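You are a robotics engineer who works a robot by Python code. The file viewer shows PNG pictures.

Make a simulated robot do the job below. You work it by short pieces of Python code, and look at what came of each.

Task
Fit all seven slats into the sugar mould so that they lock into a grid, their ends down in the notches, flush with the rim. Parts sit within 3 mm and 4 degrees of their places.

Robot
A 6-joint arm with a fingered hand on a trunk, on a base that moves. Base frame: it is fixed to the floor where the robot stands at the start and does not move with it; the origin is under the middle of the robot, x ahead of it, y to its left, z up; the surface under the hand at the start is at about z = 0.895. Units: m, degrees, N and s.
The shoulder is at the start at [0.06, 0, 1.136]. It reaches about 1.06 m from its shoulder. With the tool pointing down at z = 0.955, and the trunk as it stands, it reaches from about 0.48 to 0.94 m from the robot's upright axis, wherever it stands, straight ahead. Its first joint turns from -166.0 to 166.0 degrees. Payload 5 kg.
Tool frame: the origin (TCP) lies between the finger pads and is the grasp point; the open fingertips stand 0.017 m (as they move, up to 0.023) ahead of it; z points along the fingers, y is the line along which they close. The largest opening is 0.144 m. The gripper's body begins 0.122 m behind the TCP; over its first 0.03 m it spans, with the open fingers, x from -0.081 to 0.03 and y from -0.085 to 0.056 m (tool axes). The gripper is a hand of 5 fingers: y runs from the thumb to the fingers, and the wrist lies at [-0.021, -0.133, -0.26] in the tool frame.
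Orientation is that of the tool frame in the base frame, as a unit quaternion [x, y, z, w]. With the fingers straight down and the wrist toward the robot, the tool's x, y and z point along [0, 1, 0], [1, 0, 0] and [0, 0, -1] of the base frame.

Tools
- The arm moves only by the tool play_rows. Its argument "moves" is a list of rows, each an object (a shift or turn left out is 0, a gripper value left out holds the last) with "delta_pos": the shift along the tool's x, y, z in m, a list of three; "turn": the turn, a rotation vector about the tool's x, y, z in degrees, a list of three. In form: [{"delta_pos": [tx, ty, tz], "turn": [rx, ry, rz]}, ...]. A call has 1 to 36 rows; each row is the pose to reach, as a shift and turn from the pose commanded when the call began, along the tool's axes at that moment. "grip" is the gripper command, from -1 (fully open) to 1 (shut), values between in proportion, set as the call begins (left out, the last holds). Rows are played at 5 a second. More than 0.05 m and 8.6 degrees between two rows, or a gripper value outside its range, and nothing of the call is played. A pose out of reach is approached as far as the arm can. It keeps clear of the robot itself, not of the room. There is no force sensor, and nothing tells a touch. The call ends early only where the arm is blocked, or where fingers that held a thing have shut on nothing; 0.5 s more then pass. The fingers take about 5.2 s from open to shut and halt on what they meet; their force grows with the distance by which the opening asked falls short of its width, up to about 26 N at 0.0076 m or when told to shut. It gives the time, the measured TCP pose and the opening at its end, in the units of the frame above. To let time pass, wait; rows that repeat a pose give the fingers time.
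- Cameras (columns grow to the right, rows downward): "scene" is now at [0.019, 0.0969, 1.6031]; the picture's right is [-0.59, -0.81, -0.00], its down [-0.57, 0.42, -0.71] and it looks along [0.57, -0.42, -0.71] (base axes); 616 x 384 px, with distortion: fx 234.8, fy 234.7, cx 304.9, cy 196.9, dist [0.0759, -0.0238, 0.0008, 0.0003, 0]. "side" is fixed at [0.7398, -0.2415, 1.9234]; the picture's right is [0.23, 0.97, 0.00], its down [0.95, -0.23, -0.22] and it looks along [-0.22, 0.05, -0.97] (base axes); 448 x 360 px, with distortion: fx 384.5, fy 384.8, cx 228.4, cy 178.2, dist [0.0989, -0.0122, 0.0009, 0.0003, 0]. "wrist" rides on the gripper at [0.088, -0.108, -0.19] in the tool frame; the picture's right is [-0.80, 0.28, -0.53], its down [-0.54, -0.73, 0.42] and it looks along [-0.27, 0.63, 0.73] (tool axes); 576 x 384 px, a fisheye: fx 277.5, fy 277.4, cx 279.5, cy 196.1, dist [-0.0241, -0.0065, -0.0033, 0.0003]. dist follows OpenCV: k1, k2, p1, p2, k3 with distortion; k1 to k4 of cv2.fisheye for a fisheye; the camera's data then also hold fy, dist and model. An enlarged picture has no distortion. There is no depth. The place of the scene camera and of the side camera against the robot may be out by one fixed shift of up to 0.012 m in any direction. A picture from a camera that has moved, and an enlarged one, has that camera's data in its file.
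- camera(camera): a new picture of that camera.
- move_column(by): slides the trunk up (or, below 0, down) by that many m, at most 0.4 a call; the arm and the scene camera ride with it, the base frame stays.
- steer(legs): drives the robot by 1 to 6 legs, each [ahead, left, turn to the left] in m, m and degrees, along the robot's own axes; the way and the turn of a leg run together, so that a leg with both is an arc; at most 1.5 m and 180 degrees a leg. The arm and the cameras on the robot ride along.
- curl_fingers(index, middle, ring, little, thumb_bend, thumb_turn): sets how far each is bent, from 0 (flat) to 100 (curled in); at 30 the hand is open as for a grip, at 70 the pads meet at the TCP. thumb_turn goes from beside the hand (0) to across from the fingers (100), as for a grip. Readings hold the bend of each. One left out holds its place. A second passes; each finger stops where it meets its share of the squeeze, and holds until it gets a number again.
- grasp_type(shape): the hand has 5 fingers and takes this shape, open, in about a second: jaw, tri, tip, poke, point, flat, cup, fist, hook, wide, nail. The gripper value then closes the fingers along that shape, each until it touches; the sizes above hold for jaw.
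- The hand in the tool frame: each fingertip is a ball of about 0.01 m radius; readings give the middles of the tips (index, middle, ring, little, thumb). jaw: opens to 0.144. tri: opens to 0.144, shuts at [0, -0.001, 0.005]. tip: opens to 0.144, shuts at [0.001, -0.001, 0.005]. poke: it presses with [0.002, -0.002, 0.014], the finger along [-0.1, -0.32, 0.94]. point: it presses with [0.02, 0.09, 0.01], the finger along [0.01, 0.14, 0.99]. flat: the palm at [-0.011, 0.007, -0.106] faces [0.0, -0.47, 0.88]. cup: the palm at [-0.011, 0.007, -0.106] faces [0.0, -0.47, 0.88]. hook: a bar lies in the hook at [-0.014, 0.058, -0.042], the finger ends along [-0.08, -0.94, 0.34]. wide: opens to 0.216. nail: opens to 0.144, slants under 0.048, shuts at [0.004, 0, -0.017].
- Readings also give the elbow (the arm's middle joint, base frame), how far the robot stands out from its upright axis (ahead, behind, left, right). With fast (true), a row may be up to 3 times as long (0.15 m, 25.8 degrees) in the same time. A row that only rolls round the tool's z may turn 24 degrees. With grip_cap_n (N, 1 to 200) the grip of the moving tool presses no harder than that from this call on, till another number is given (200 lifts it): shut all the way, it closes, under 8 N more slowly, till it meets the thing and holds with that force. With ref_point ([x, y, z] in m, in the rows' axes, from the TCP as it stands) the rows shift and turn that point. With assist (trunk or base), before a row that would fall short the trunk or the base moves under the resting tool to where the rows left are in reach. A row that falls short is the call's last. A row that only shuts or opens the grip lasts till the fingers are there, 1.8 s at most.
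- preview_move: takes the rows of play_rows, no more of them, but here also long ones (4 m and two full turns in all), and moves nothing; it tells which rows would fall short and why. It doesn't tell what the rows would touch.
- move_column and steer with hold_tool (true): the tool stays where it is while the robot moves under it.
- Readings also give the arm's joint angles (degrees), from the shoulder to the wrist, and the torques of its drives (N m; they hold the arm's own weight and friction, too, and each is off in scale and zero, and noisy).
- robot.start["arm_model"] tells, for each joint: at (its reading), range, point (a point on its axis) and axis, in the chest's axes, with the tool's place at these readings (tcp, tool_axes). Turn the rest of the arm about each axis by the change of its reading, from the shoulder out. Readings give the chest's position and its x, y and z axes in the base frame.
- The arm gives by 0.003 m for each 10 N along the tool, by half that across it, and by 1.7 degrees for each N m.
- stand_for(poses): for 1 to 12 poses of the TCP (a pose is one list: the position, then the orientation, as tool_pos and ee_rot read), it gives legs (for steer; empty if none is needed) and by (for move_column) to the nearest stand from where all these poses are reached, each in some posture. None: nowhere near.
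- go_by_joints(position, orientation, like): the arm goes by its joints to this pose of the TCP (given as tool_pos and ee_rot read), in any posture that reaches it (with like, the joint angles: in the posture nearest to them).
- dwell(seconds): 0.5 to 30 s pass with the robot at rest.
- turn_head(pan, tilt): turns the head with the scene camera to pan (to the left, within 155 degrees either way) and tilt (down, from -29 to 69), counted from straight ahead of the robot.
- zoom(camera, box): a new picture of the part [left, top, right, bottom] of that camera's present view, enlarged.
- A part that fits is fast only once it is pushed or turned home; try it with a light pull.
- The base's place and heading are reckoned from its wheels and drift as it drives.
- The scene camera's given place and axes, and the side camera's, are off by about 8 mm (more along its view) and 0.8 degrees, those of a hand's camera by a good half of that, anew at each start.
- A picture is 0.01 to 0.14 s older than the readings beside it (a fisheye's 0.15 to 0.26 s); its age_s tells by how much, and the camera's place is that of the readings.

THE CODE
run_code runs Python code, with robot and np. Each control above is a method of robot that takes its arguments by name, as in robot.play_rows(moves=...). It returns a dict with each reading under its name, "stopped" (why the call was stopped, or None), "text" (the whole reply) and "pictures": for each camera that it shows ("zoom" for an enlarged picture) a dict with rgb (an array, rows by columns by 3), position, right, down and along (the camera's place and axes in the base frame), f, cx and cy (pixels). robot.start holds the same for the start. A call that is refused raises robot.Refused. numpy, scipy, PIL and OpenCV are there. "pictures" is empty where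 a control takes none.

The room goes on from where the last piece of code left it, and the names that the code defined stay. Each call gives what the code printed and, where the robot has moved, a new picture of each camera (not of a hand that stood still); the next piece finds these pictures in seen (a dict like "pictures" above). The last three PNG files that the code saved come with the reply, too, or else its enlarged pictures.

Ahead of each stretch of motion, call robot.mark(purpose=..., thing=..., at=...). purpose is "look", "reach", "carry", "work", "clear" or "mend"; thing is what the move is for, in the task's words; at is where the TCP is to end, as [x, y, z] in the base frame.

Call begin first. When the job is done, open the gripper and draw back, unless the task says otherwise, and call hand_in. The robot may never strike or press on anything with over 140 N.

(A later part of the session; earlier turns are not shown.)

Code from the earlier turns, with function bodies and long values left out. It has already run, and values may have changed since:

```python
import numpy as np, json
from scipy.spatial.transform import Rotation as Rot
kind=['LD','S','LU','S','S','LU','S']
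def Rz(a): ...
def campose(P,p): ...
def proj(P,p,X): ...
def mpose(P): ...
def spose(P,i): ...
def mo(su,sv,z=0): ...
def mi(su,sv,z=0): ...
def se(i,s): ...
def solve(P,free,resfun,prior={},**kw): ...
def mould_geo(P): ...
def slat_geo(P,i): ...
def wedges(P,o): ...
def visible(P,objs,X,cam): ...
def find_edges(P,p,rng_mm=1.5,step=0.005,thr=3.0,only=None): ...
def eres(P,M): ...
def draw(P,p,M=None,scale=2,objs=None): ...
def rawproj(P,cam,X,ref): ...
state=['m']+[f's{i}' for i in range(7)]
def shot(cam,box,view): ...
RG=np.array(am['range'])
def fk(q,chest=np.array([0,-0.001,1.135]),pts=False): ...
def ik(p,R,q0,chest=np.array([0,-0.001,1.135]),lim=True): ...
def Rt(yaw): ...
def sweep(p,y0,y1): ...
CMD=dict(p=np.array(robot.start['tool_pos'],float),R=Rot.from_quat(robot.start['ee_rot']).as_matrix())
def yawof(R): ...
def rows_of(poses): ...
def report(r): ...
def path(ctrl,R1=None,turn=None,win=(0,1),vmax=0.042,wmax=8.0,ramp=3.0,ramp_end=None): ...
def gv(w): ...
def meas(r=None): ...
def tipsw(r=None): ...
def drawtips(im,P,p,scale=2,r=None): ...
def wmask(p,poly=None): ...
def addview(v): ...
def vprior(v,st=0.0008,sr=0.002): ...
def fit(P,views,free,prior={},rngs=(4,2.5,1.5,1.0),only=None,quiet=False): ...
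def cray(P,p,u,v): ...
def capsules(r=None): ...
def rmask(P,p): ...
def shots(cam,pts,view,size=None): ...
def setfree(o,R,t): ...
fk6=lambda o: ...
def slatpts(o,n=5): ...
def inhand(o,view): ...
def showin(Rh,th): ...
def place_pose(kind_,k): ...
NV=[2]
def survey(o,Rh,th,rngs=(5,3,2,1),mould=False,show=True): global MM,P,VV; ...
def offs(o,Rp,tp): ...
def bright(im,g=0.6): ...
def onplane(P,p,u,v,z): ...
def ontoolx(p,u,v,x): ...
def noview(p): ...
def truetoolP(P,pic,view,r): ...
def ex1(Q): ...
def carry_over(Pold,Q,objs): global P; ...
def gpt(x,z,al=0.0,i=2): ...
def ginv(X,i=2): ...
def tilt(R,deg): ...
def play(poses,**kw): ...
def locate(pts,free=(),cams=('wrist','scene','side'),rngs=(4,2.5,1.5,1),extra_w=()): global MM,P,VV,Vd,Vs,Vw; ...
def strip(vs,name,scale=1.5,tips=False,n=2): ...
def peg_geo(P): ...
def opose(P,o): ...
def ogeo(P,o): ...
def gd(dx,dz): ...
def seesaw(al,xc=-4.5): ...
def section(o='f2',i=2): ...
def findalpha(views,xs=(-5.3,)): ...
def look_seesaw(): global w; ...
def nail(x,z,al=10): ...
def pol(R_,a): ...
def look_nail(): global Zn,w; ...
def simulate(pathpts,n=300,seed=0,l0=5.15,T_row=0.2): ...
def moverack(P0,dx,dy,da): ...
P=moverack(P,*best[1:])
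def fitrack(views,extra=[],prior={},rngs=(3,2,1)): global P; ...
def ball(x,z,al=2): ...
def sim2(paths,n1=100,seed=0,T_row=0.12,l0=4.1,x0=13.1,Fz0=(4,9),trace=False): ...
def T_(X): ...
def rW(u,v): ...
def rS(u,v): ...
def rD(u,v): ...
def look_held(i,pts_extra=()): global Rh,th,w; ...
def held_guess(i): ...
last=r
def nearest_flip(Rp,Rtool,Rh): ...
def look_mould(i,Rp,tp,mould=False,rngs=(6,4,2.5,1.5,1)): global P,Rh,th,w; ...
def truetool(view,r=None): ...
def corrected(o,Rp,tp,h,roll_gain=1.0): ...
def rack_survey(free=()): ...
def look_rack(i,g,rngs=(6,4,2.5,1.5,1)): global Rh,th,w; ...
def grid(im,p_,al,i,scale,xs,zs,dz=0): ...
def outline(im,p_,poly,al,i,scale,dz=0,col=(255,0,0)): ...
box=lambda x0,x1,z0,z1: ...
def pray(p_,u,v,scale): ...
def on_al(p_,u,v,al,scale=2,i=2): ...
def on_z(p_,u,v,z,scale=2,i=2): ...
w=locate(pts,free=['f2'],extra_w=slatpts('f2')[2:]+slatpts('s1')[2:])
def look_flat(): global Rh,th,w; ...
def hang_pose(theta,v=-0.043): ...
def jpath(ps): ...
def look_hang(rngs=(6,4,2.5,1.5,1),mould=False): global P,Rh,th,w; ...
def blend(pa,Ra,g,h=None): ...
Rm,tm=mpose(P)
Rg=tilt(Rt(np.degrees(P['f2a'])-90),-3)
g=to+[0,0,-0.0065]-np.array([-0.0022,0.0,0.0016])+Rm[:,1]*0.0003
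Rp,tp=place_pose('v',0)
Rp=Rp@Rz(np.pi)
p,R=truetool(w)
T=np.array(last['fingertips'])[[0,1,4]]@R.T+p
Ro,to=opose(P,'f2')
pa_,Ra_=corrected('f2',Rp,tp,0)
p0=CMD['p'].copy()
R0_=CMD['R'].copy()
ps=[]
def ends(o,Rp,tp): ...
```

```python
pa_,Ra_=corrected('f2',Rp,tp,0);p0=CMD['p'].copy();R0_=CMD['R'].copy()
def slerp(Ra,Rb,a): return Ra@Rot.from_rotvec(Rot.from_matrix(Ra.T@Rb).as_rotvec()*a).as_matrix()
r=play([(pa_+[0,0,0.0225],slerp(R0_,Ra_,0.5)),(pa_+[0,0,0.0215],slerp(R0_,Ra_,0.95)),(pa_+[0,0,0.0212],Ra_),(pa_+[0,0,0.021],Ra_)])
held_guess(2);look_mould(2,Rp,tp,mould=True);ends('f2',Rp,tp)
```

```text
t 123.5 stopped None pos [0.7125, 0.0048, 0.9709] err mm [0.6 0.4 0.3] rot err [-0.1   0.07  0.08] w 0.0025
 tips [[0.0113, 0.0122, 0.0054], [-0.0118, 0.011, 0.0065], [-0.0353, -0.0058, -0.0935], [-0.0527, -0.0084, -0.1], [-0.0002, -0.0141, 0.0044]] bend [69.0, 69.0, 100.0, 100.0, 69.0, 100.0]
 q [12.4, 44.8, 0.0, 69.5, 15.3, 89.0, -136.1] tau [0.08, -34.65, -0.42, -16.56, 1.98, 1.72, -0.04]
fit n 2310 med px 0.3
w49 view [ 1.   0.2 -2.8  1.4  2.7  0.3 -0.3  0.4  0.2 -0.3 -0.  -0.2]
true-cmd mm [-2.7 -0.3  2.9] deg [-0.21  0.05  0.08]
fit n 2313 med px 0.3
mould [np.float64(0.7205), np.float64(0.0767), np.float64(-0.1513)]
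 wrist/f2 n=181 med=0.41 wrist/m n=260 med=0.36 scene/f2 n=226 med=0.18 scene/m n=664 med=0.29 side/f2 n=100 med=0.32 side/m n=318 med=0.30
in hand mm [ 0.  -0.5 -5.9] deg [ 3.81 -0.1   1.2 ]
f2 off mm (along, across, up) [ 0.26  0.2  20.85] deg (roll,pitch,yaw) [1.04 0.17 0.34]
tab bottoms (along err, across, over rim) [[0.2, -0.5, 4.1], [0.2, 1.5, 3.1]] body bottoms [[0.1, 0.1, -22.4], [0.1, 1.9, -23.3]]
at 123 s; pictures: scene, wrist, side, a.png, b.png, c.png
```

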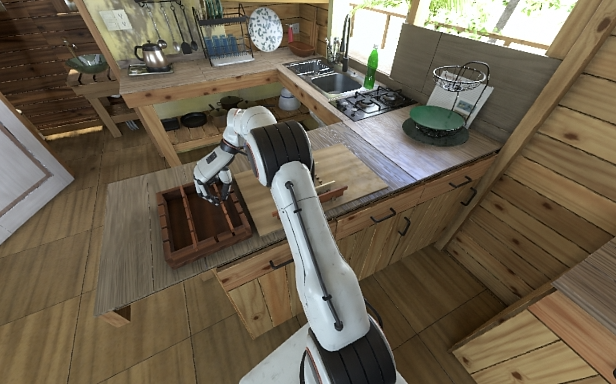

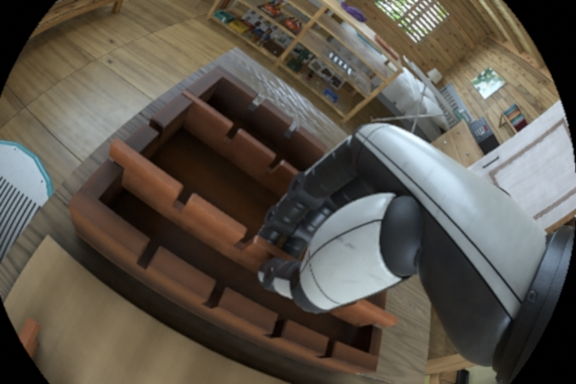

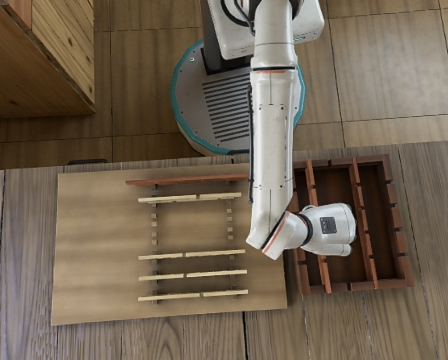

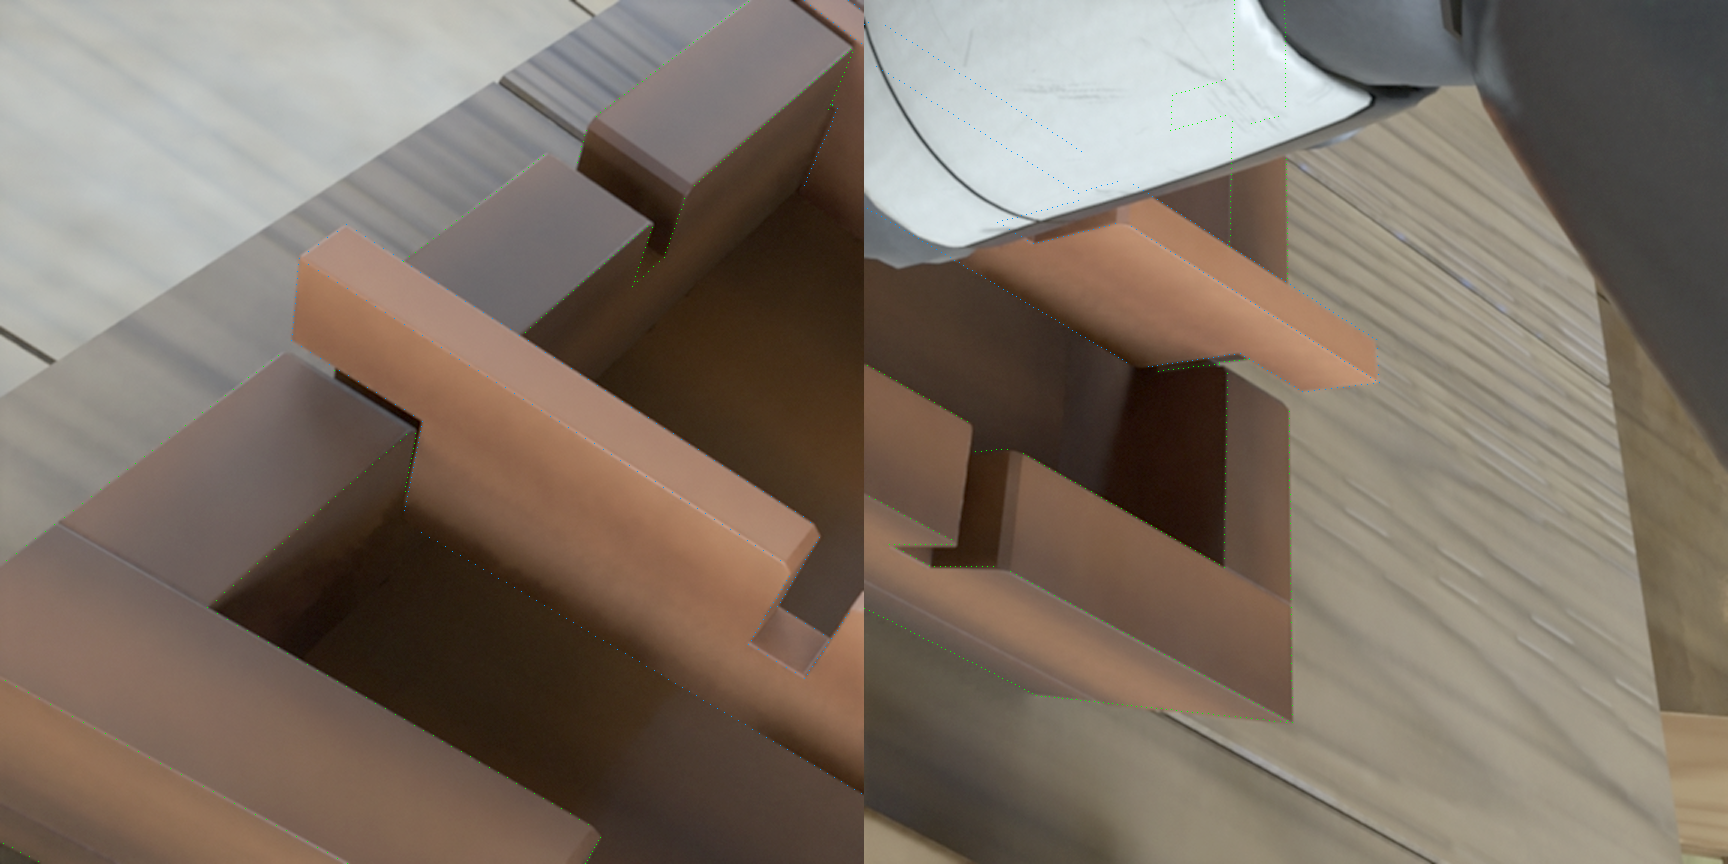

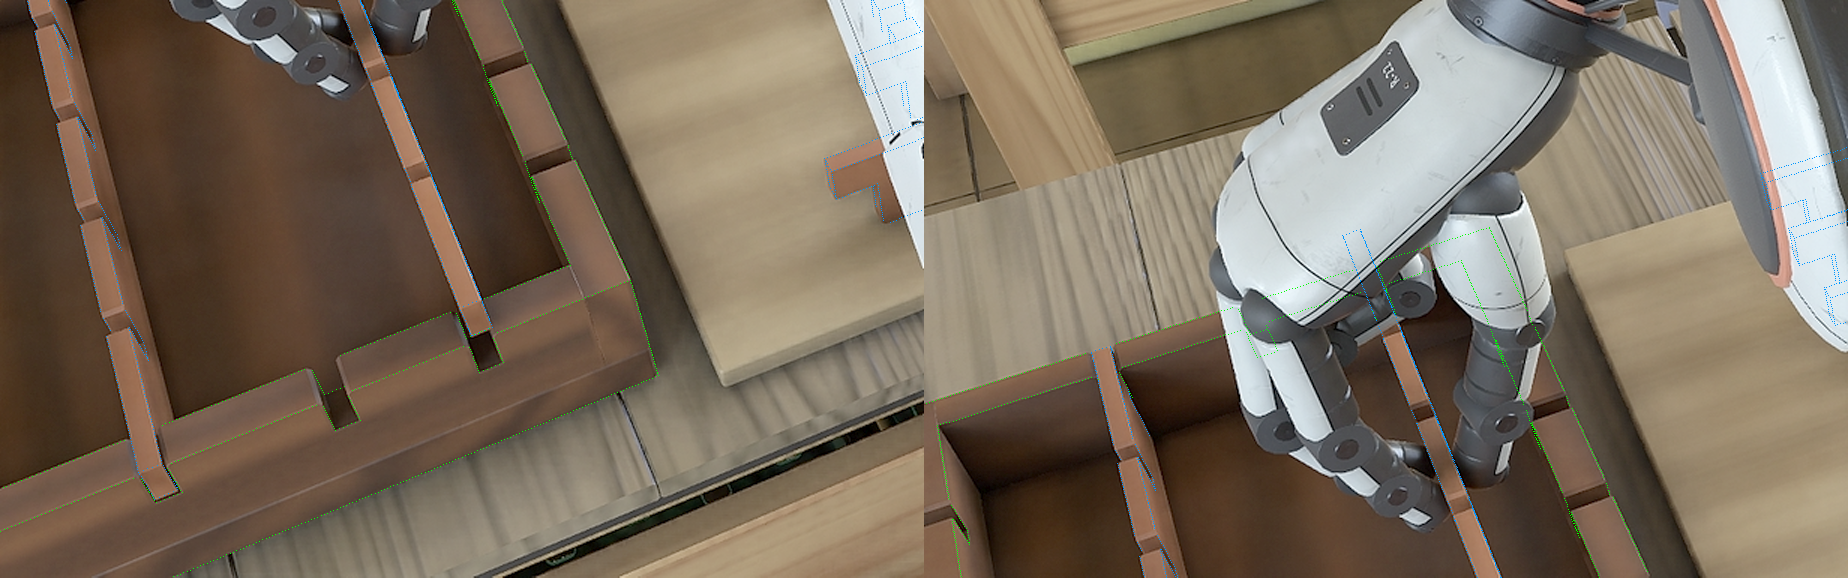

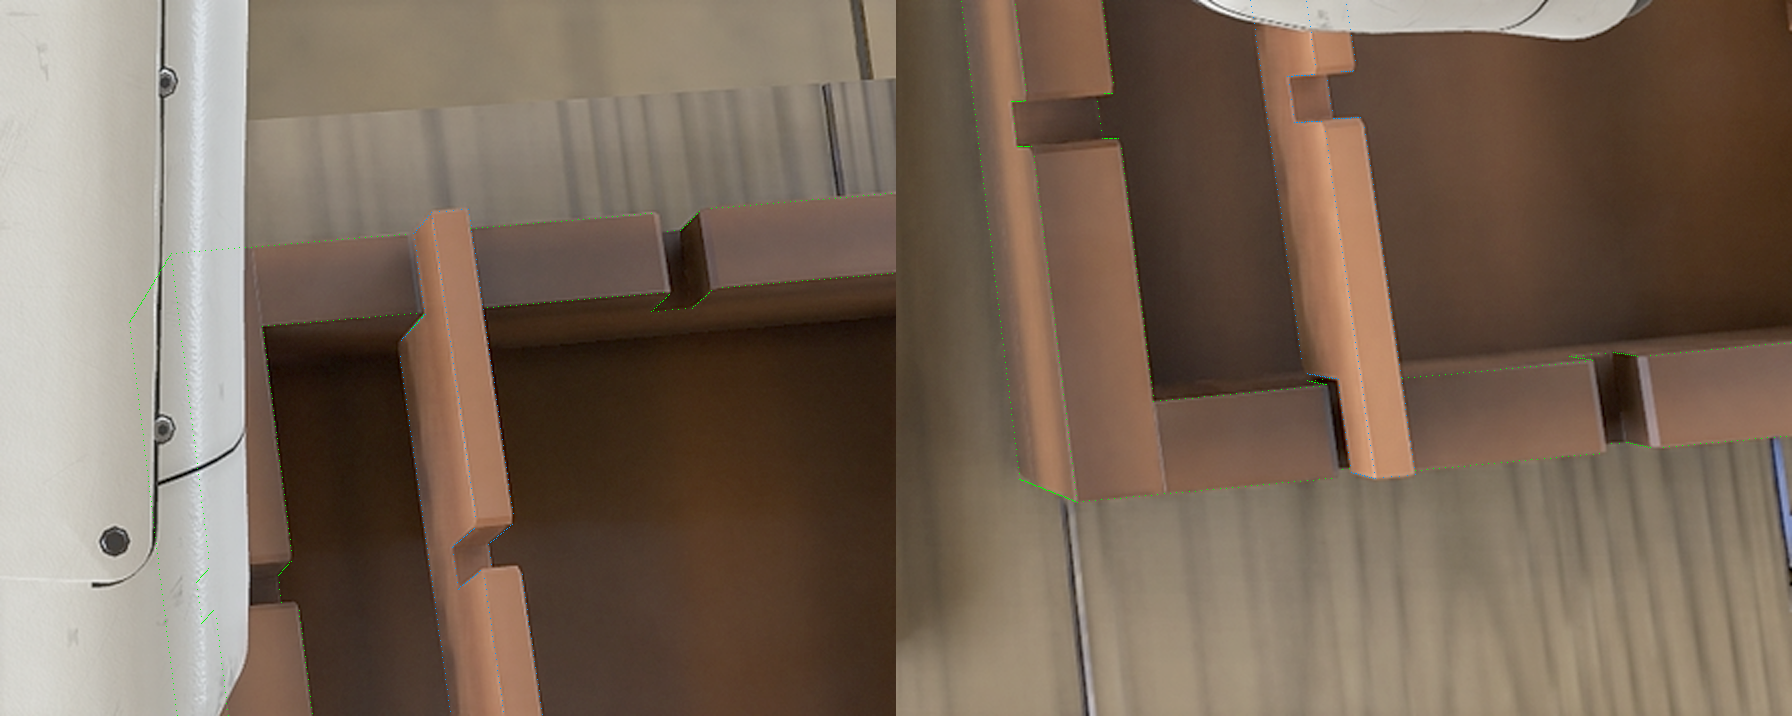

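```python
pa_,Ra_=blend(*corrected('f2',Rp,tp,0),0.75)
r=play([(pa_+[0,0,h/1000],Ra_) for h in(20,18.5,16.5,14,10,6,2.5,0.5,0)])
held_guess(2);look_mould(2,Rp,tp);ends('f2',Rp,tp)
```

```text
t 125.3 stopped None pos [0.7124, 0.0059, 0.9521] err mm [0.3 1.3 2.3] rot err [-0.09  0.12  0.35] w 0.0025
 tips [[0.0113, 0.0122, 0.0054], [-0.0118, 0.011, 0.0065], [-0.0353, -0.0058, -0.0935], [-0.0527, -0.0084, -0.1], [-0.0002, -0.0141, 0.0044]] bend [69.0, 69.0, 100.0, 100.0, 69.0, 100.0]
 q [12.5, 46.4, 0.0, 69.8, 16.8, 87.7, -137.1] tau [-0.62, -35.21, -0.89, -15.57, 2.26, 1.76, -0.17]
fit n 2237 med px 0.31
w50 view [-0.4 -0.9 -3.2 -0.1  0.2 -0.4 -0.5  0.3 -0.  -0.2 -0.3 -0.1]
true-cmd mm [-2.7  0.2  4. ] deg [-0.23  0.14  0.31]
 wrist/f2 n=139 med=0.41 wrist/m n=278 med=0.44 scene/f2 n=174 med=0.18 scene/m n=648 med=0.28 side/f2 n=99 med=0.45 side/m n=325 med=0.35
in hand mm [-0.  -0.6 -5.6] deg [ 2.91 -0.22  1.57]
f2 off mm (along, across, up) [ 0.21 -0.39  0.86] deg (roll,pitch,yaw) [-0.62  0.05 -0.07]
tab bottoms (along err, across, over rim) [[0.2, -0.4, -16.2], [0.2, -0.8, -16.5]] body bottoms [[0.2, -0.7, -42.7], [0.2, -1.0, -42.9]]
at 125 s; pictures: scene, wrist, side, a.png, b.png, c.png
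```

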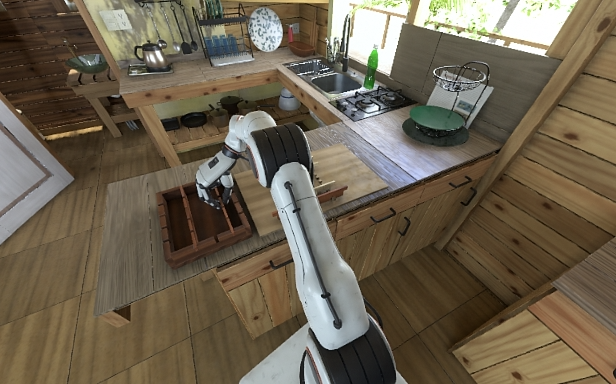

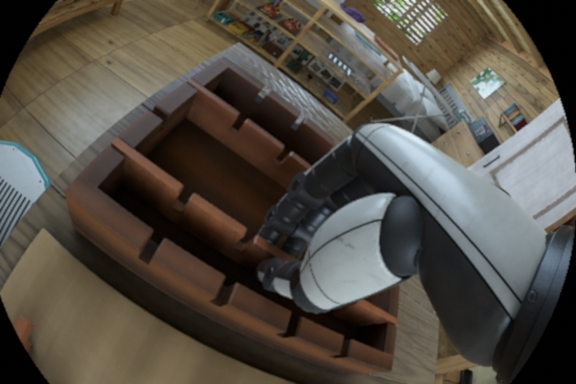

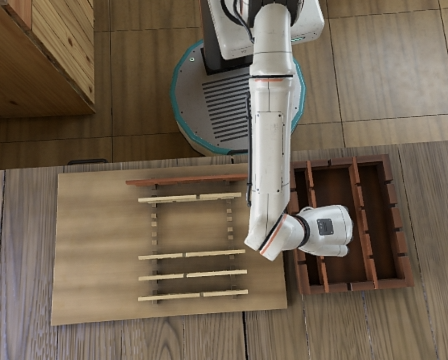

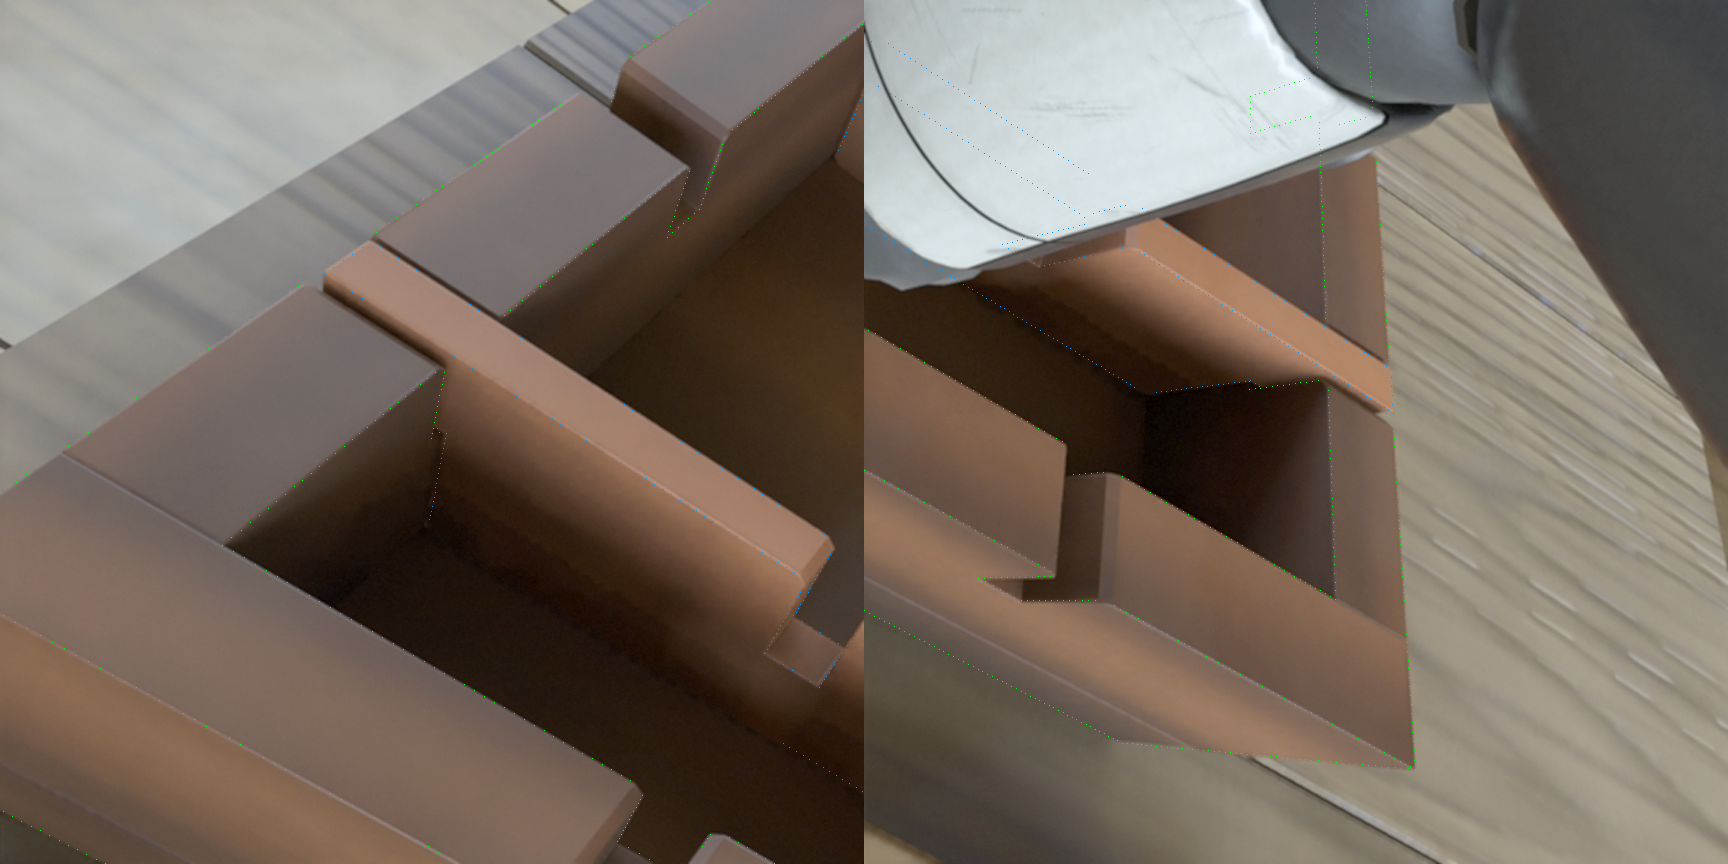

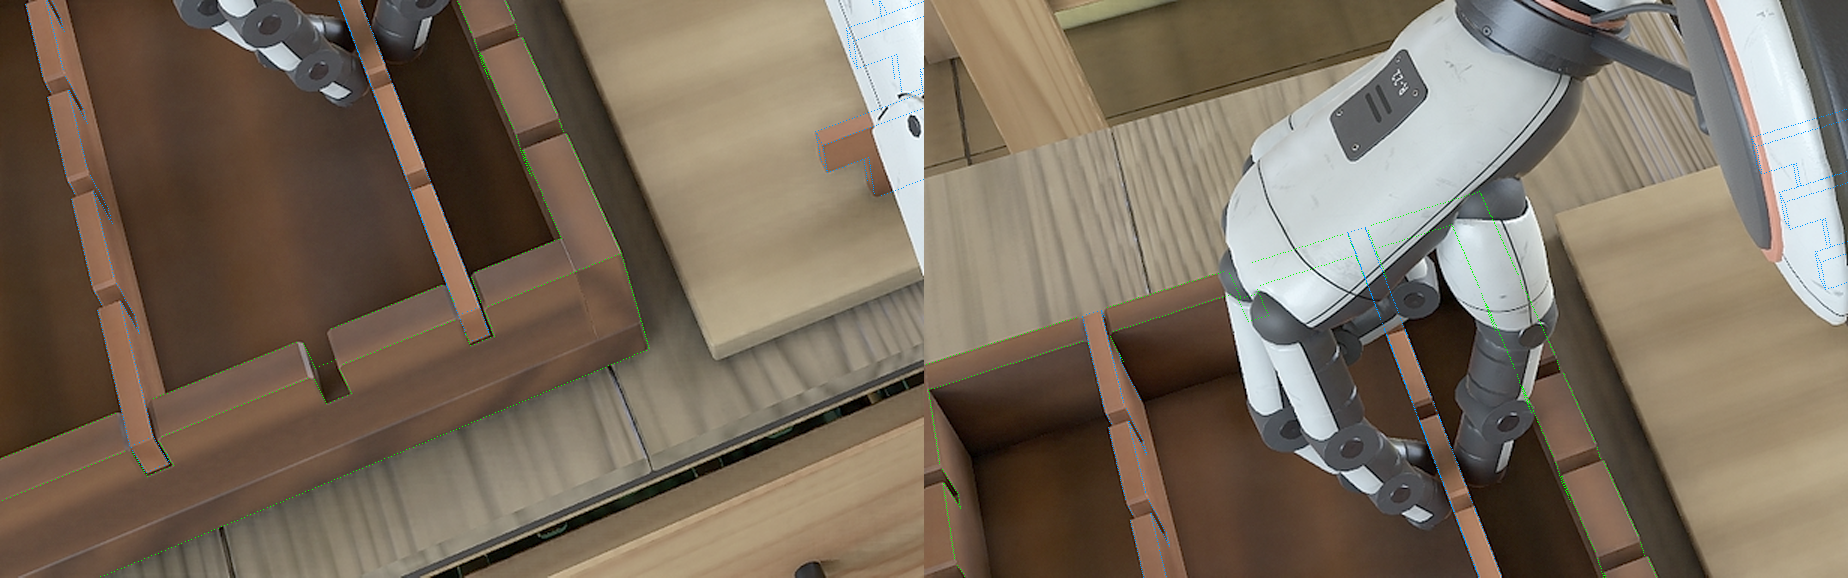

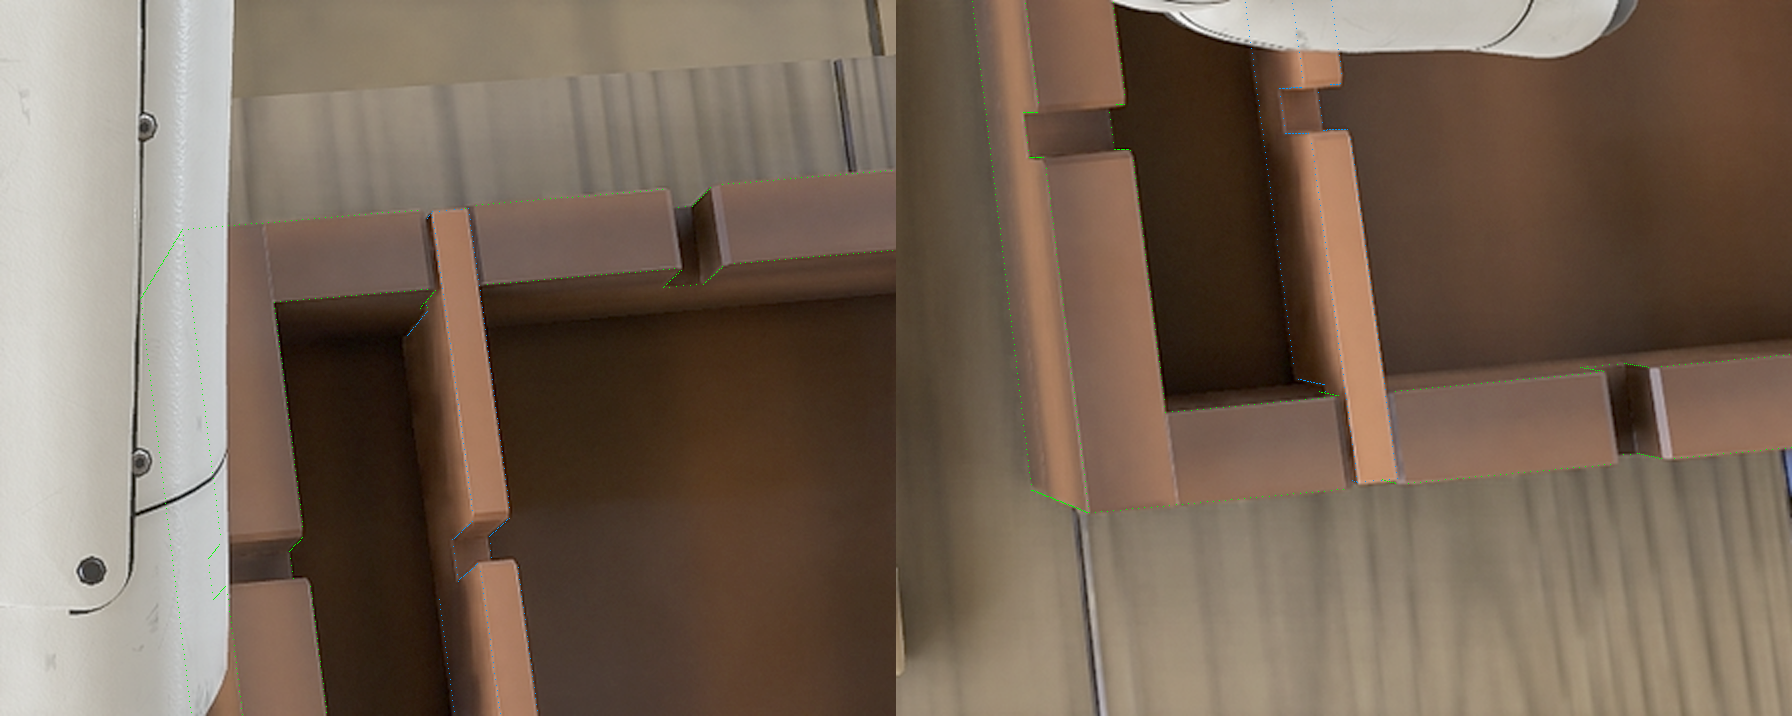

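```python
print(RG)
q0=np.array([5,45,0,70,0,90,160.])
for name,(Rs_,ts_) in (('u0',place_pose('u',0)),('u1',place_pose('u',1)),('s1',(spose(P,1)[0]@Rz(np.pi),spose(P,1)[1]))):
    yaw=np.degrees(np.arctan2(Rs_[1,0],Rs_[0,0]))-90-180
    for tl in(-3,0):
        for h in(-0.008,0.05,0.08):
            q,e=ik(ts_+[0,0,h],tilt(Rt(yaw),tl),q0);print(name,round(yaw,1),tl,h,np.round(q,1),round(e,2))
print(last.get('chest'))
```

```text
[[-164.  164.]
 [ -84.  118.]
 [   0.    0.]
 [   2.  147.]
 [-164.  164.]
 [-164.  164.]
 [-172.  172.]]
u0 -188.7 -3 -0.008 [ -7.   58.5   0.   48.6 -47.2 145.3 138.1] 0.0
u0 -188.7 -3 0.05 [ -7.   56.1   0.   44.8 -61.2 162.2 124.9] 0.0
u0 -188.7 -3 0.08 [ -7.   52.7   0.   46.5 -62.8 164.  123.5] 7.89
u0 -188.7 0 -0.008 [ -7.3  54.9   0.   54.  -41.  135.9 144.8] 0.0
u0 -188.7 0 0.05 [ -7.3  52.3   0.   50.3 -50.2 148.5 136.3] 0.0
u0 -188.7 0 0.08 [ -7.3  51.6   0.   47.5 -58.2 158.2 128.7] 0.0
u1 -188.7 -3 -0.008 [ -5.9  69.5   0.   28.1 -63.6 164.  122.3] 20.87
u1 -188.7 -3 0.05 [ -5.9  61.9   0.   33.9 -63.4 164.  122.5] 32.6
u1 -188.7 -3 0.08 [ -5.9  58.3   0.   36.3 -63.4 164.  122.7] 40.29
u1 -188.7 0 -0.008 [ -6.1  70.2   0.   26.1 -64.2 164.  122.5] 9.58
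u1 -188.7 0 0.05 [ -6.1  62.5   0.   32.1 -64.1 164.  122.7] 21.03
u1 -188.7 0 0.08 [ -6.1  58.8   0.   34.6 -64.  164.  122.8] 28.63
s1 -190.3 -3 -0.008 [ 24.3  57.3   0.   52.  -64.5 141.5 110.9] 0.0
s1 -190.3 -3 0.05 [ 24.3  54.5   0.   48.7 -76.4 155.5  98.3] 0.0
s1 -190.3 -3 0.08 [ 24.3  52.8   0.   47.6 -84.5 164.   90. ] 2.59
s1 -190.3 0 -0.008 [ 24.6  53.9   0.   57.  -57.7 132.9 117.3] 0.0
s1 -190.3 0 0.05 [ 24.6  51.    0.   53.9 -66.4 144.4 107.9] 0.0
s1 -190.3 0 0.08 [ 24.6  50.    0.   51.4 -73.3 152.5 100.7] 0.0
None
at 125 s; pictures: none, as the robot has not moved
```

```python
for i in(0,1,4,6):
    state[state.index(f's{i}')]=f'f{i}';setfree(f'f{i}',*spose(P,i))
GRV={0:0,1:1,3:5,4:4,6:6}
def survey(idx):
    global P
    NV[0]+=1;s=f'sc{NV[0]}';addview(s)
    pts=[x for i in idx for x in slatpts(f'f{i}')]
    vd=shots('side',pts,'side');vs=shots('scene',pts+[mo(-0.5,0)(P)],s)
    ks=[k for i in idx for k in fk6(f'f{i}')]
    pr={**vprior(s,0.0005,0.001),**{k:(P[k],{'z':0.0003,'p':0.001,'r':0.05,'a':0.03}.get(k[-1],0.005)) for k in ks}}
    P,M,sd=fit(P,vd+vs,ks+addview(s),pr,rngs=(5,3,2,1))
    for i in idx: offs(f'f{i}',*spose(P,GRV[i]))
    return vd,vs
vd,vs=survey([0,1,3,4,6])
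strip(vd[-2:],'a.png',2);strip(vd[:2],'b.png',2)
R6,t6=spose(P,6);Ru,tu=place_pose('u',0);R1,t1=spose(P,1);Ru1,tu1=place_pose('u',1)
y6=np.degrees(P['s6a'])-270;yu=np.degrees(P['myaw'])
up=lambda h:np.array([0,0,h])
seq=[(CMD['p']+up(.06),CMD['R']),(t6+up(.05),tilt(Rt(y6),-3)),(t6+up(-.009),tilt(Rt(y6),-3)),(t6+up(.07),tilt(Rt(y6),-3))]
for a in(.25,.5,.75,1): seq.append((t6*(1-a)+tu*a+up(.07),tilt(Rt(y6-180*a),-3+4*a)))
seq+=[(tu+up(.045),tilt(Rt(yu-180),-3)),(tu+up(-.01),tilt(Rt(yu-180),-4)),(tu+up(.04),tilt(Rt(yu-180),-3)),(t1+up(.05),tilt(Rt(y6-180),-3)),(t1+up(-.009),tilt(Rt(y6-180),-3)),(t1+up(.06),tilt(Rt(y6-180),-2))]
for a in(.25,.5,.75,1): seq.append((t1*(1-a)+tu1*a+up(.07),tilt(Rt(y6-180+180*a),-3)))
pv=robot.preview_move(moves=rows_of(seq));print(pv['text'][:900])
```

```text
fit n 5182 med px 0.24
f0 off mm (along, across, up) [ 0.02 -0.02 -0.04] deg (roll,pitch,yaw) [ 0.1  -0.    0.05]
f1 off mm (along, across, up) [ 0.06 -0.09 -0.02] deg (roll,pitch,yaw) [-0.05  0.01 -0.01]
f3 off mm (along, across, up) [ 0.79 -0.95  0.04] deg (roll,pitch,yaw) [-1.04 -0.03  0.04]
f4 off mm (along, across, up) [-0.13 -0.02  0.03] deg (roll,pitch,yaw) [ 0.3  -0.    0.02]
f6 off mm (along, across, up) [-0.   -0.29 -0.01] deg (roll,pitch,yaw) [ 3.9  -0.   -0.02]
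would fall short: row 6, 7, 8, 9, 10, 11, 12, 13, 14, 15, 16, 17 (row 6: the arm is stretched; short by 0.062 m and 176.0 degrees; another posture of the arm reaches the last pose; with assist the robot looks for a place from which the rows are in reach)
fingertips at the last pose, as now bent (base frame): [[0.705, 0.091, 1.024], [0.7, 0.068, 1.023], [0.674, 0.049, 1.121], [0.668, 0.033, 1.128], [0.677, 0.084, 1.024]]
at 125 s; pictures: scene, wrist, side, a.png, b.png
```

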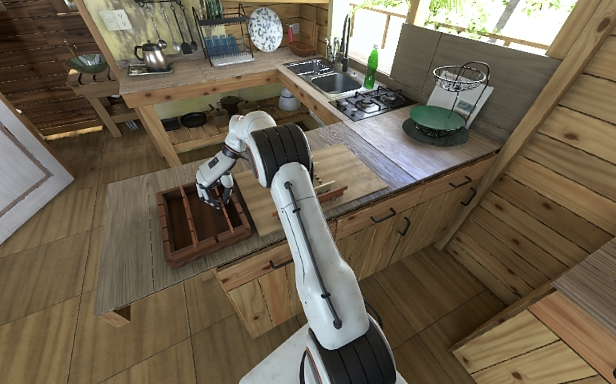

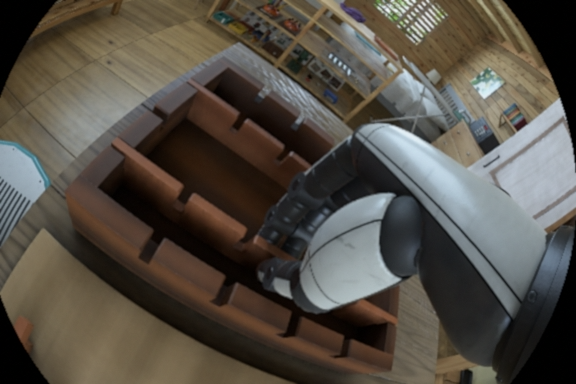

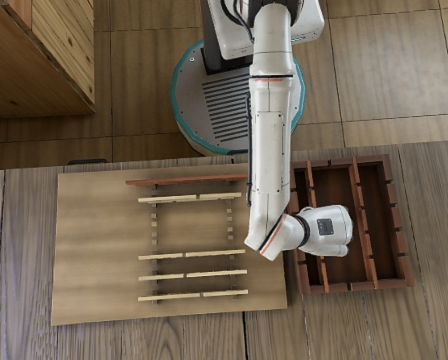

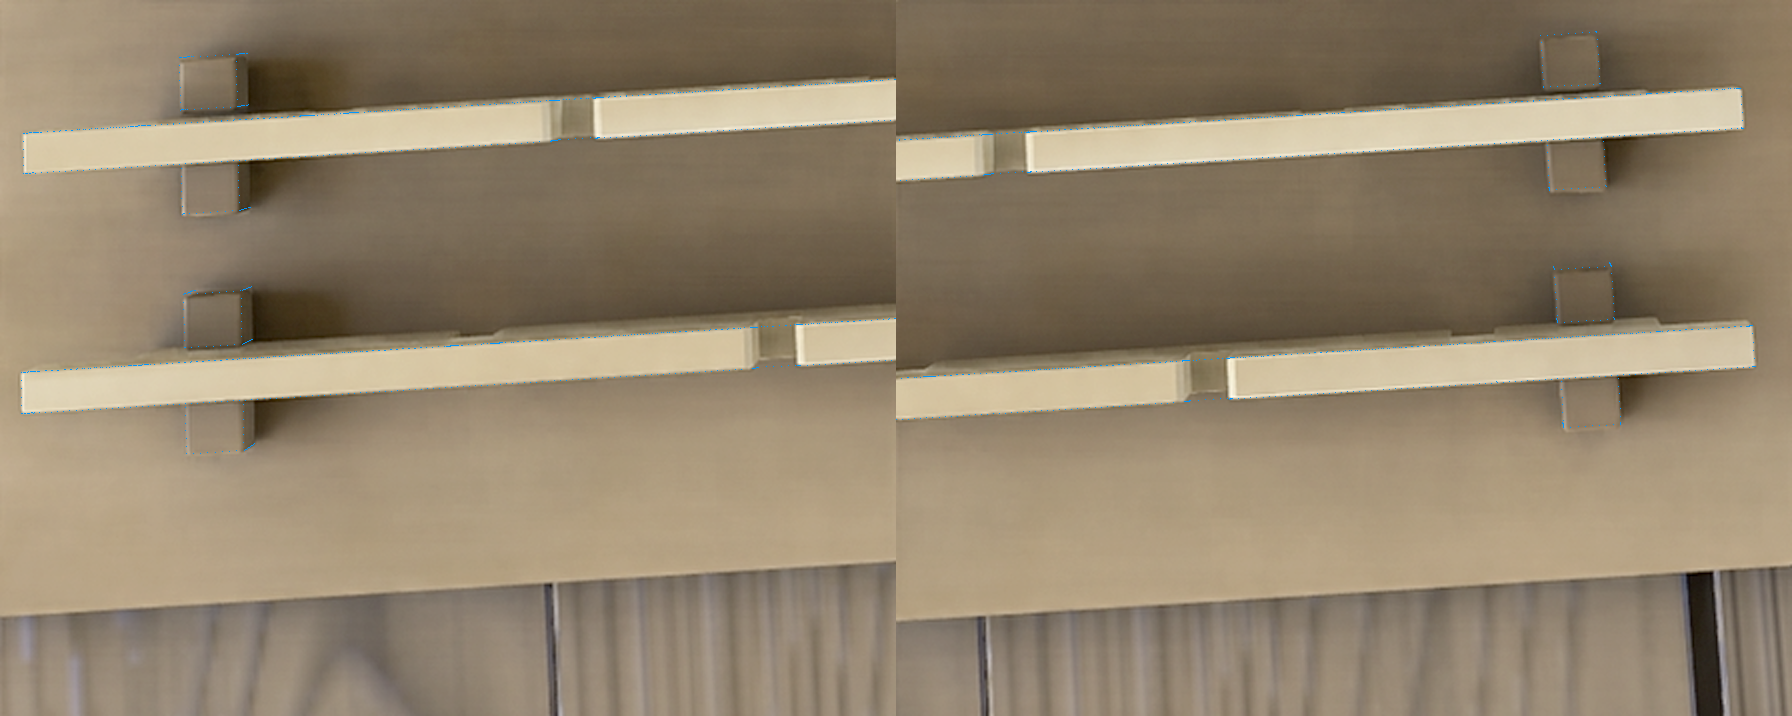

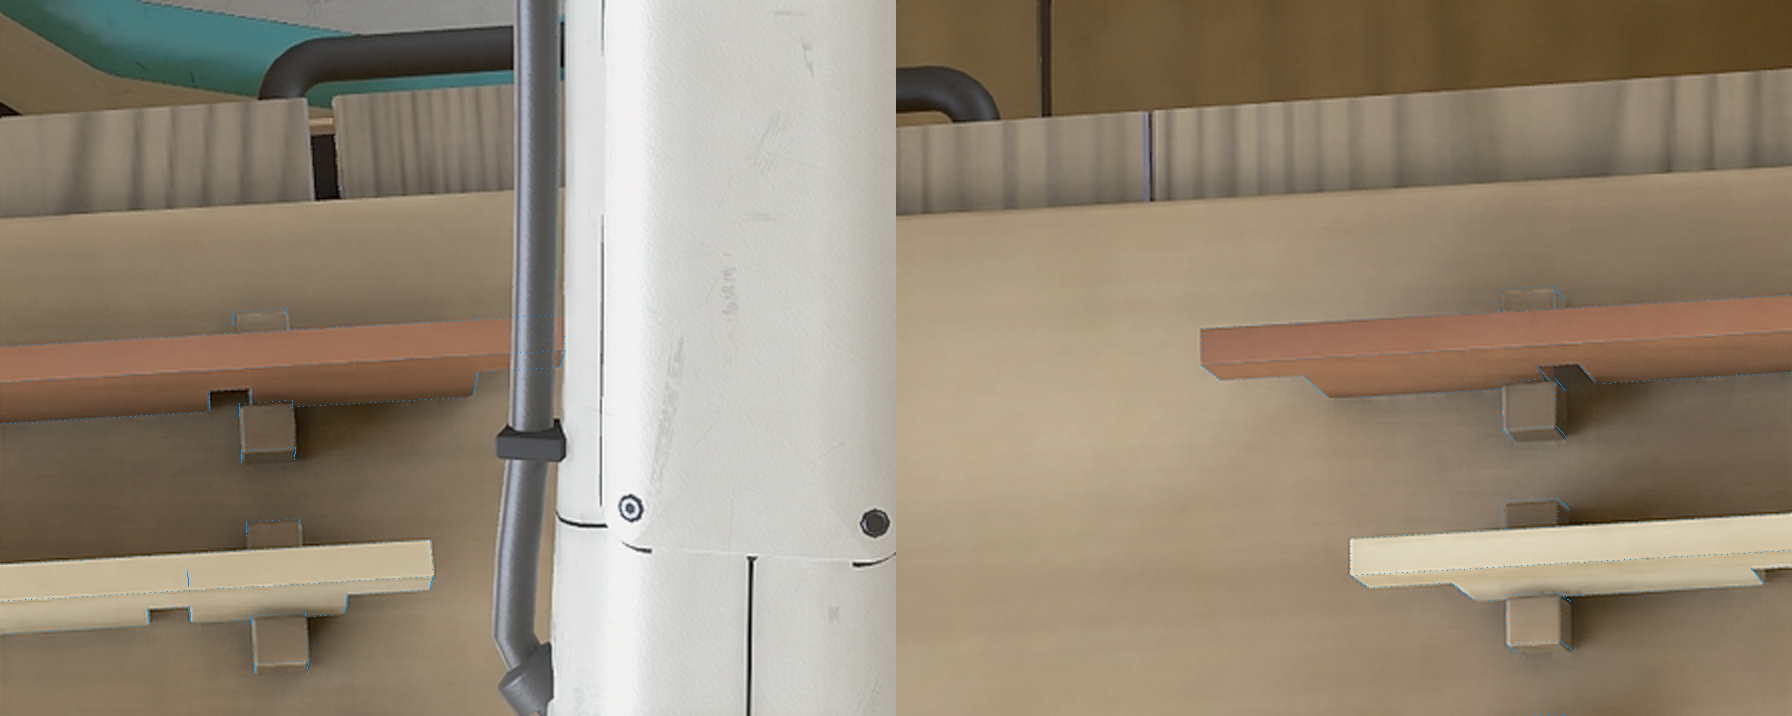

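```python
setfree('f6',R6,t6)
def virt(p,R,fn):
    sv=dict(CMD);CMD['p'],CMD['R']=p,R
    try: return fn()
    finally: CMD.update(sv)
def jp(ps,q):
    Q=[];E=[]
    for p_,R_ in ps:
        q,e=ik(p_,R_,q);Q.append(q);E.append(e)
    Q=np.array(Q);print(len(ps),'max step',np.round(np.abs(np.diff(Q,axis=0)).max(0),1),'min',np.round(Q.min(0)),'max',np.round(Q.max(0)),'err',round(max(E),2));return Q
g6=t6+up(-.009);Rg6=tilt(Rt(y6),-3);tg=tu+up(.044);Rgu=tilt(Rt(yu-180),-2)
A=virt(g6,Rg6,lambda:path([g6+up(.04),g6+up(.082),[0.62,-0.17,1.024],[0.60,0.03,1.024],tg+[0,0,.016],tg],Rgu,turn=-180,win=(0.13,0.96),vmax=0.03,wmax=8,ramp=5,ramp_end=4))
Q=jp(A,np.array([28,45,0,70,25,28,-50.]));print(np.round(Q[::3]))
g1=t1+up(-.009);Rg1=tilt(Rt(y6-180),-3);p0=tu+up(-.009);Rgu=tilt(Rt(yu-180),-3)
B=virt(p0,Rgu,lambda:path([p0+up(.03),p0+up(.05),g1+up(.055),g1+up(.03),g1],Rg1,vmax=0.04,ramp=3,ramp_end=5))
Q=jp(B,Q[-1])
tg1=tu1+up(.045)
C=virt(g1,Rg1,lambda:path([g1+up(.04),g1+up(.078),[0.6,-0.1,1.03],tg1+[0,0,.025],tg1],tilt(Rt(yu),-3),turn=180,win=(0.13,0.96),vmax=0.03,wmax=8,ramp=5,ramp_end=4))
Q=jp(C,Q[-1]);print(np.round(Q[::3]))
seq=[(CMD['p']+up(.06),CMD['R']),(g6,Rg6)]+A[4::3]+[A[-1],(tu+up(.038),Rgu),(p0,tilt(Rgu,-1))]+B[2::3]+[B[-1]]+C[4::4]
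pv=robot.preview_move(moves=rows_of(seq));print(len(seq),pv['text'][:500])
```

```text
33 max step [ 2.6  5.8  0.   8.6 16.   7.9 22. ] min [ -7.  23.   0.  47. -68.  27. -46.] max [ 29.  55.   0.  97.  17. 157. 131.] err 0.0
[[ 29.  49.   0.  67.  17.  33. -46.]
 [ 29.  46.   0.  65.  13.  38. -43.]
 [ 26.  33.   0.  82.   2.  30. -22.]
 [ 18.  25.   0.  94. -41.  32.  40.]
 [ 10.  23.   0.  97. -61.  52.  70.]
 [  4.  25.   0.  94. -66.  76.  83.]
 [ -1.  30.   0.  86. -67.  99.  92.]
 [ -3.  36.   0.  76. -67. 120.  98.]
 [ -4.  43.   0.  66. -67. 140. 106.]
 [ -4.  47.   0.  58. -61. 151. 120.]
 [ -7.  53.   0.  48. -57. 157. 129.]]
16 max step [3.3 2.5 0.  4.  3.7 4.7 4.2] min [ -7.  49.   0.  47. -71. 141. 104.] max [ 24.  58.   0.  59. -48. 154. 137.] err 0.0
32 max step [ 3.   3.1  0.   4.4  7.6  6.3 10.4] min [-10.  10.   0.  49. -78.  22.  39.] max [ 24.  57.   0. 114. -39. 157. 111.] err 0.0
[[ 24.  57.   0.  52. -65. 142. 111.]
 [ 24.  55.   0.  50. -73. 152. 102.]
 [ 18.  48.   0.  58. -73. 146.  99.]
 [ 10.  40.   0.  71. -69. 129.  99.]
 [  3.  32.   0.  83. -68. 112.  97.]
 [ -3.  25.   0.  93. -67.  96.  93.]
 [ -7.  19.   0. 102. -67.  80.  89.]
 [ -9.  14.   0. 109. -66.  62.  82.]
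 [ -9.  10.   0. 113. -61.  44.  71.]
 [ -7.  11.   0. 113. -45.  26.  46.]
 [-10.  16.   0. 110. -42.  23.  43.]]
28 would fall short: row 8, 9, 10, 11, 12, 13, 14, 15, 16, 17, 18, 19, 20, 21, 22, 23, 24, 25, 26 (row 8: joint 6 at its end (1 is at the shoulder); short by 0.02 m and 138.0 degrees; another posture of the arm reaches the last pose; with assist the robot looks for a place from which the rows are in reach)
fingertips at the last pose, as now bent (base frame): [[0.694, 0.07, 1.017], [0.689, 0.046, 1.017], [0.663, 0.027, 1.115], [0.658, 0.011, 1.122], [0.666, 0.062, 1.018]]
at 125 s; pictures: scene, wrist, side
```

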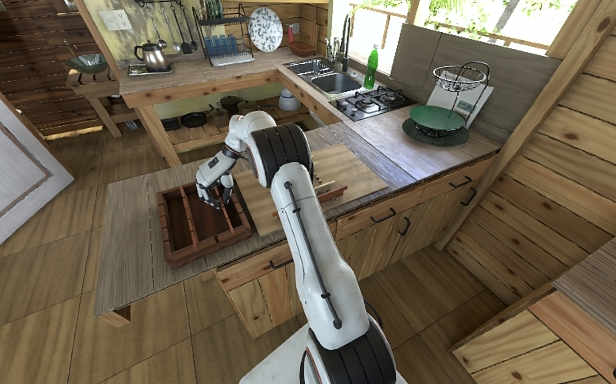

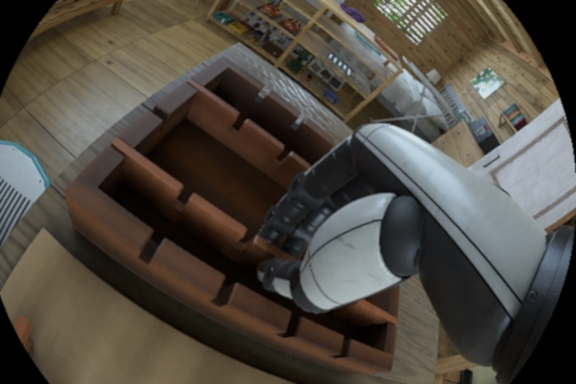

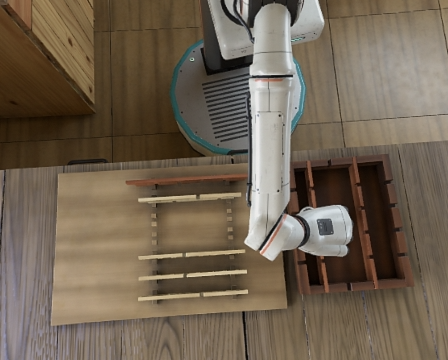

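```python
def pvw(seq,n=330):
    pv=robot.preview_move(moves=rows_of(seq));print(len(seq),pv['text'].split('\n')[0][:n]);return pv
pre=[(CMD['p']+up(.06),CMD['R']),(g6+up(.05),Rg6)]
pvw(pre+A[4:])
pvw(pre+A[4:22])
for k in (20,21,22,23,24,25): pvw(pre+A[4:k+1])
print({k:v for k,v in pv.items() if k not in('pictures','text')})
print(robot.start['arm_model'])
```

```text
31 would fall short: row 16, 17, 18, 19, 20, 21, 22, 23, 24, 25, 26, 27, 28, 29, 30, 31 (row 16: joint 6 at its end (1 is at the shoulder); short by 0.007 m and 155.0 degrees; another posture of the arm reaches the last pose; with assist the robot looks for a place from which the rows are in reach)
20 would fall short: row 16, 17, 18, 19, 20 (row 16: joint 6 at its end (1 is at the shoulder); short by 0.007 m and 155.0 degrees; another posture of the arm reaches the last pose; with assist the robot looks for a place from which the rows are in reach)
19 would fall short: row 16, 17, 18, 19 (row 16: joint 6 at its end (1 is at the shoulder); short by 0.007 m and 155.0 degrees; another posture of the arm reaches the last pose; with assist the robot looks for a place from which the rows are in reach)
20 would fall short: row 16, 17, 18, 19, 20 (row 16: joint 6 at its end (1 is at the shoulder); short by 0.007 m and 155.0 degrees; another posture of the arm reaches the last pose; with assist the robot looks for a place from which the rows are in reach)
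21 would fall short: row 16, 17, 18, 19, 20, 21 (row 16: joint 6 at its end (1 is at the shoulder); short by 0.007 m and 155.0 degrees; another posture of the arm reaches the last pose; with assist the robot looks for a place from which the rows are in reach)
22 would fall short: row 16, 17, 18, 19, 20, 21, 22 (row 16: joint 6 at its end (1 is at the shoulder); short by 0.007 m and 155.0 degrees; another posture of the arm reaches the last pose; with assist the robot looks for a place from which the rows are in reach)
23 would fall short: row 16, 17, 18, 19, 20, 21, 22, 23 (row 16: joint 6 at its end (1 is at the shoulder); short by 0.007 m and 155.0 degrees; another posture of the arm reaches the last pose; with assist the robot looks for a place from which the rows are in reach)
24 would fall short: row 16, 17, 18, 19, 20, 21, 22, 23, 24 (row 16: joint 6 at its end (1 is at the shoulder); short by 0.007 m and 155.0 degrees; another posture of the arm reaches the last pose; with assist the robot looks for a place from which the rows are in reach)
{'stopped': None, 'would fall short': 'row 8, 9, 10, 11, 12, 13, 14, 15, 16, 17, 18, 19, 20, 21, 22, 23, 24, 25, 26 (row 8: joint 6 at its end (1 is at the shoulder); short by 0.02 m and 138.0 degrees; another posture of the arm reaches the last pose; with assist the robot looks for a place from which the rows are in reach)', 'fingertips at the last pose, as now bent (base frame)': [[0.694, 0.07, 1.017], [0.689, 0.046, 1.017], [0.663, 0.027, 1.115], [0.658, 0.011, 1.122], [0.666, 0.062, 1.018]]}
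{'at': [71.33, 18.84, 0.0, 79.79, 12.08, 85.38, -104.92], 'range': [[-164.0, 164.0], [-84.0, 118.0], [0.0, 0.0], [2.0, 147.0], [-164.0, 164.0], [-164.0, 164.0], [-172.0, 172.0]], 'point': [[0.0598, 0.001, -0.1714], [0.0597, 0.0012, 0.0003], [0.0707, -0.0311, 0.1007], [0.1081, -0.1418, 0.3226], [0.1515, -0.2703, 0.3417], [0.2398, -0.5316, 0.3001], [0.2819, -0.5317, 0.2442]], 'axis': [[0.0003, -0.0011, -1.0], [0.9474, 0.3201, -0.0001], [0.0, 0.0, 0.0], [0.9474, 0.3201, -0.0001], [0.3165, -0.9368, -0.1491], [0.9692, -0.2231, 0.1045], [0.602, -0.001, -0.7985]], 'slides': [False, False, False, False, False, False, False], 'tcp': [0.3732, -0.5106, 0.0399], 'tool_axes': [[0.0002, 1.0, -0.0011], [1.0, -0.0002, 0.0002], [0.0002, -0.0011, -1.0]]}
at 125 s; pictures: scene, wrist, side
```

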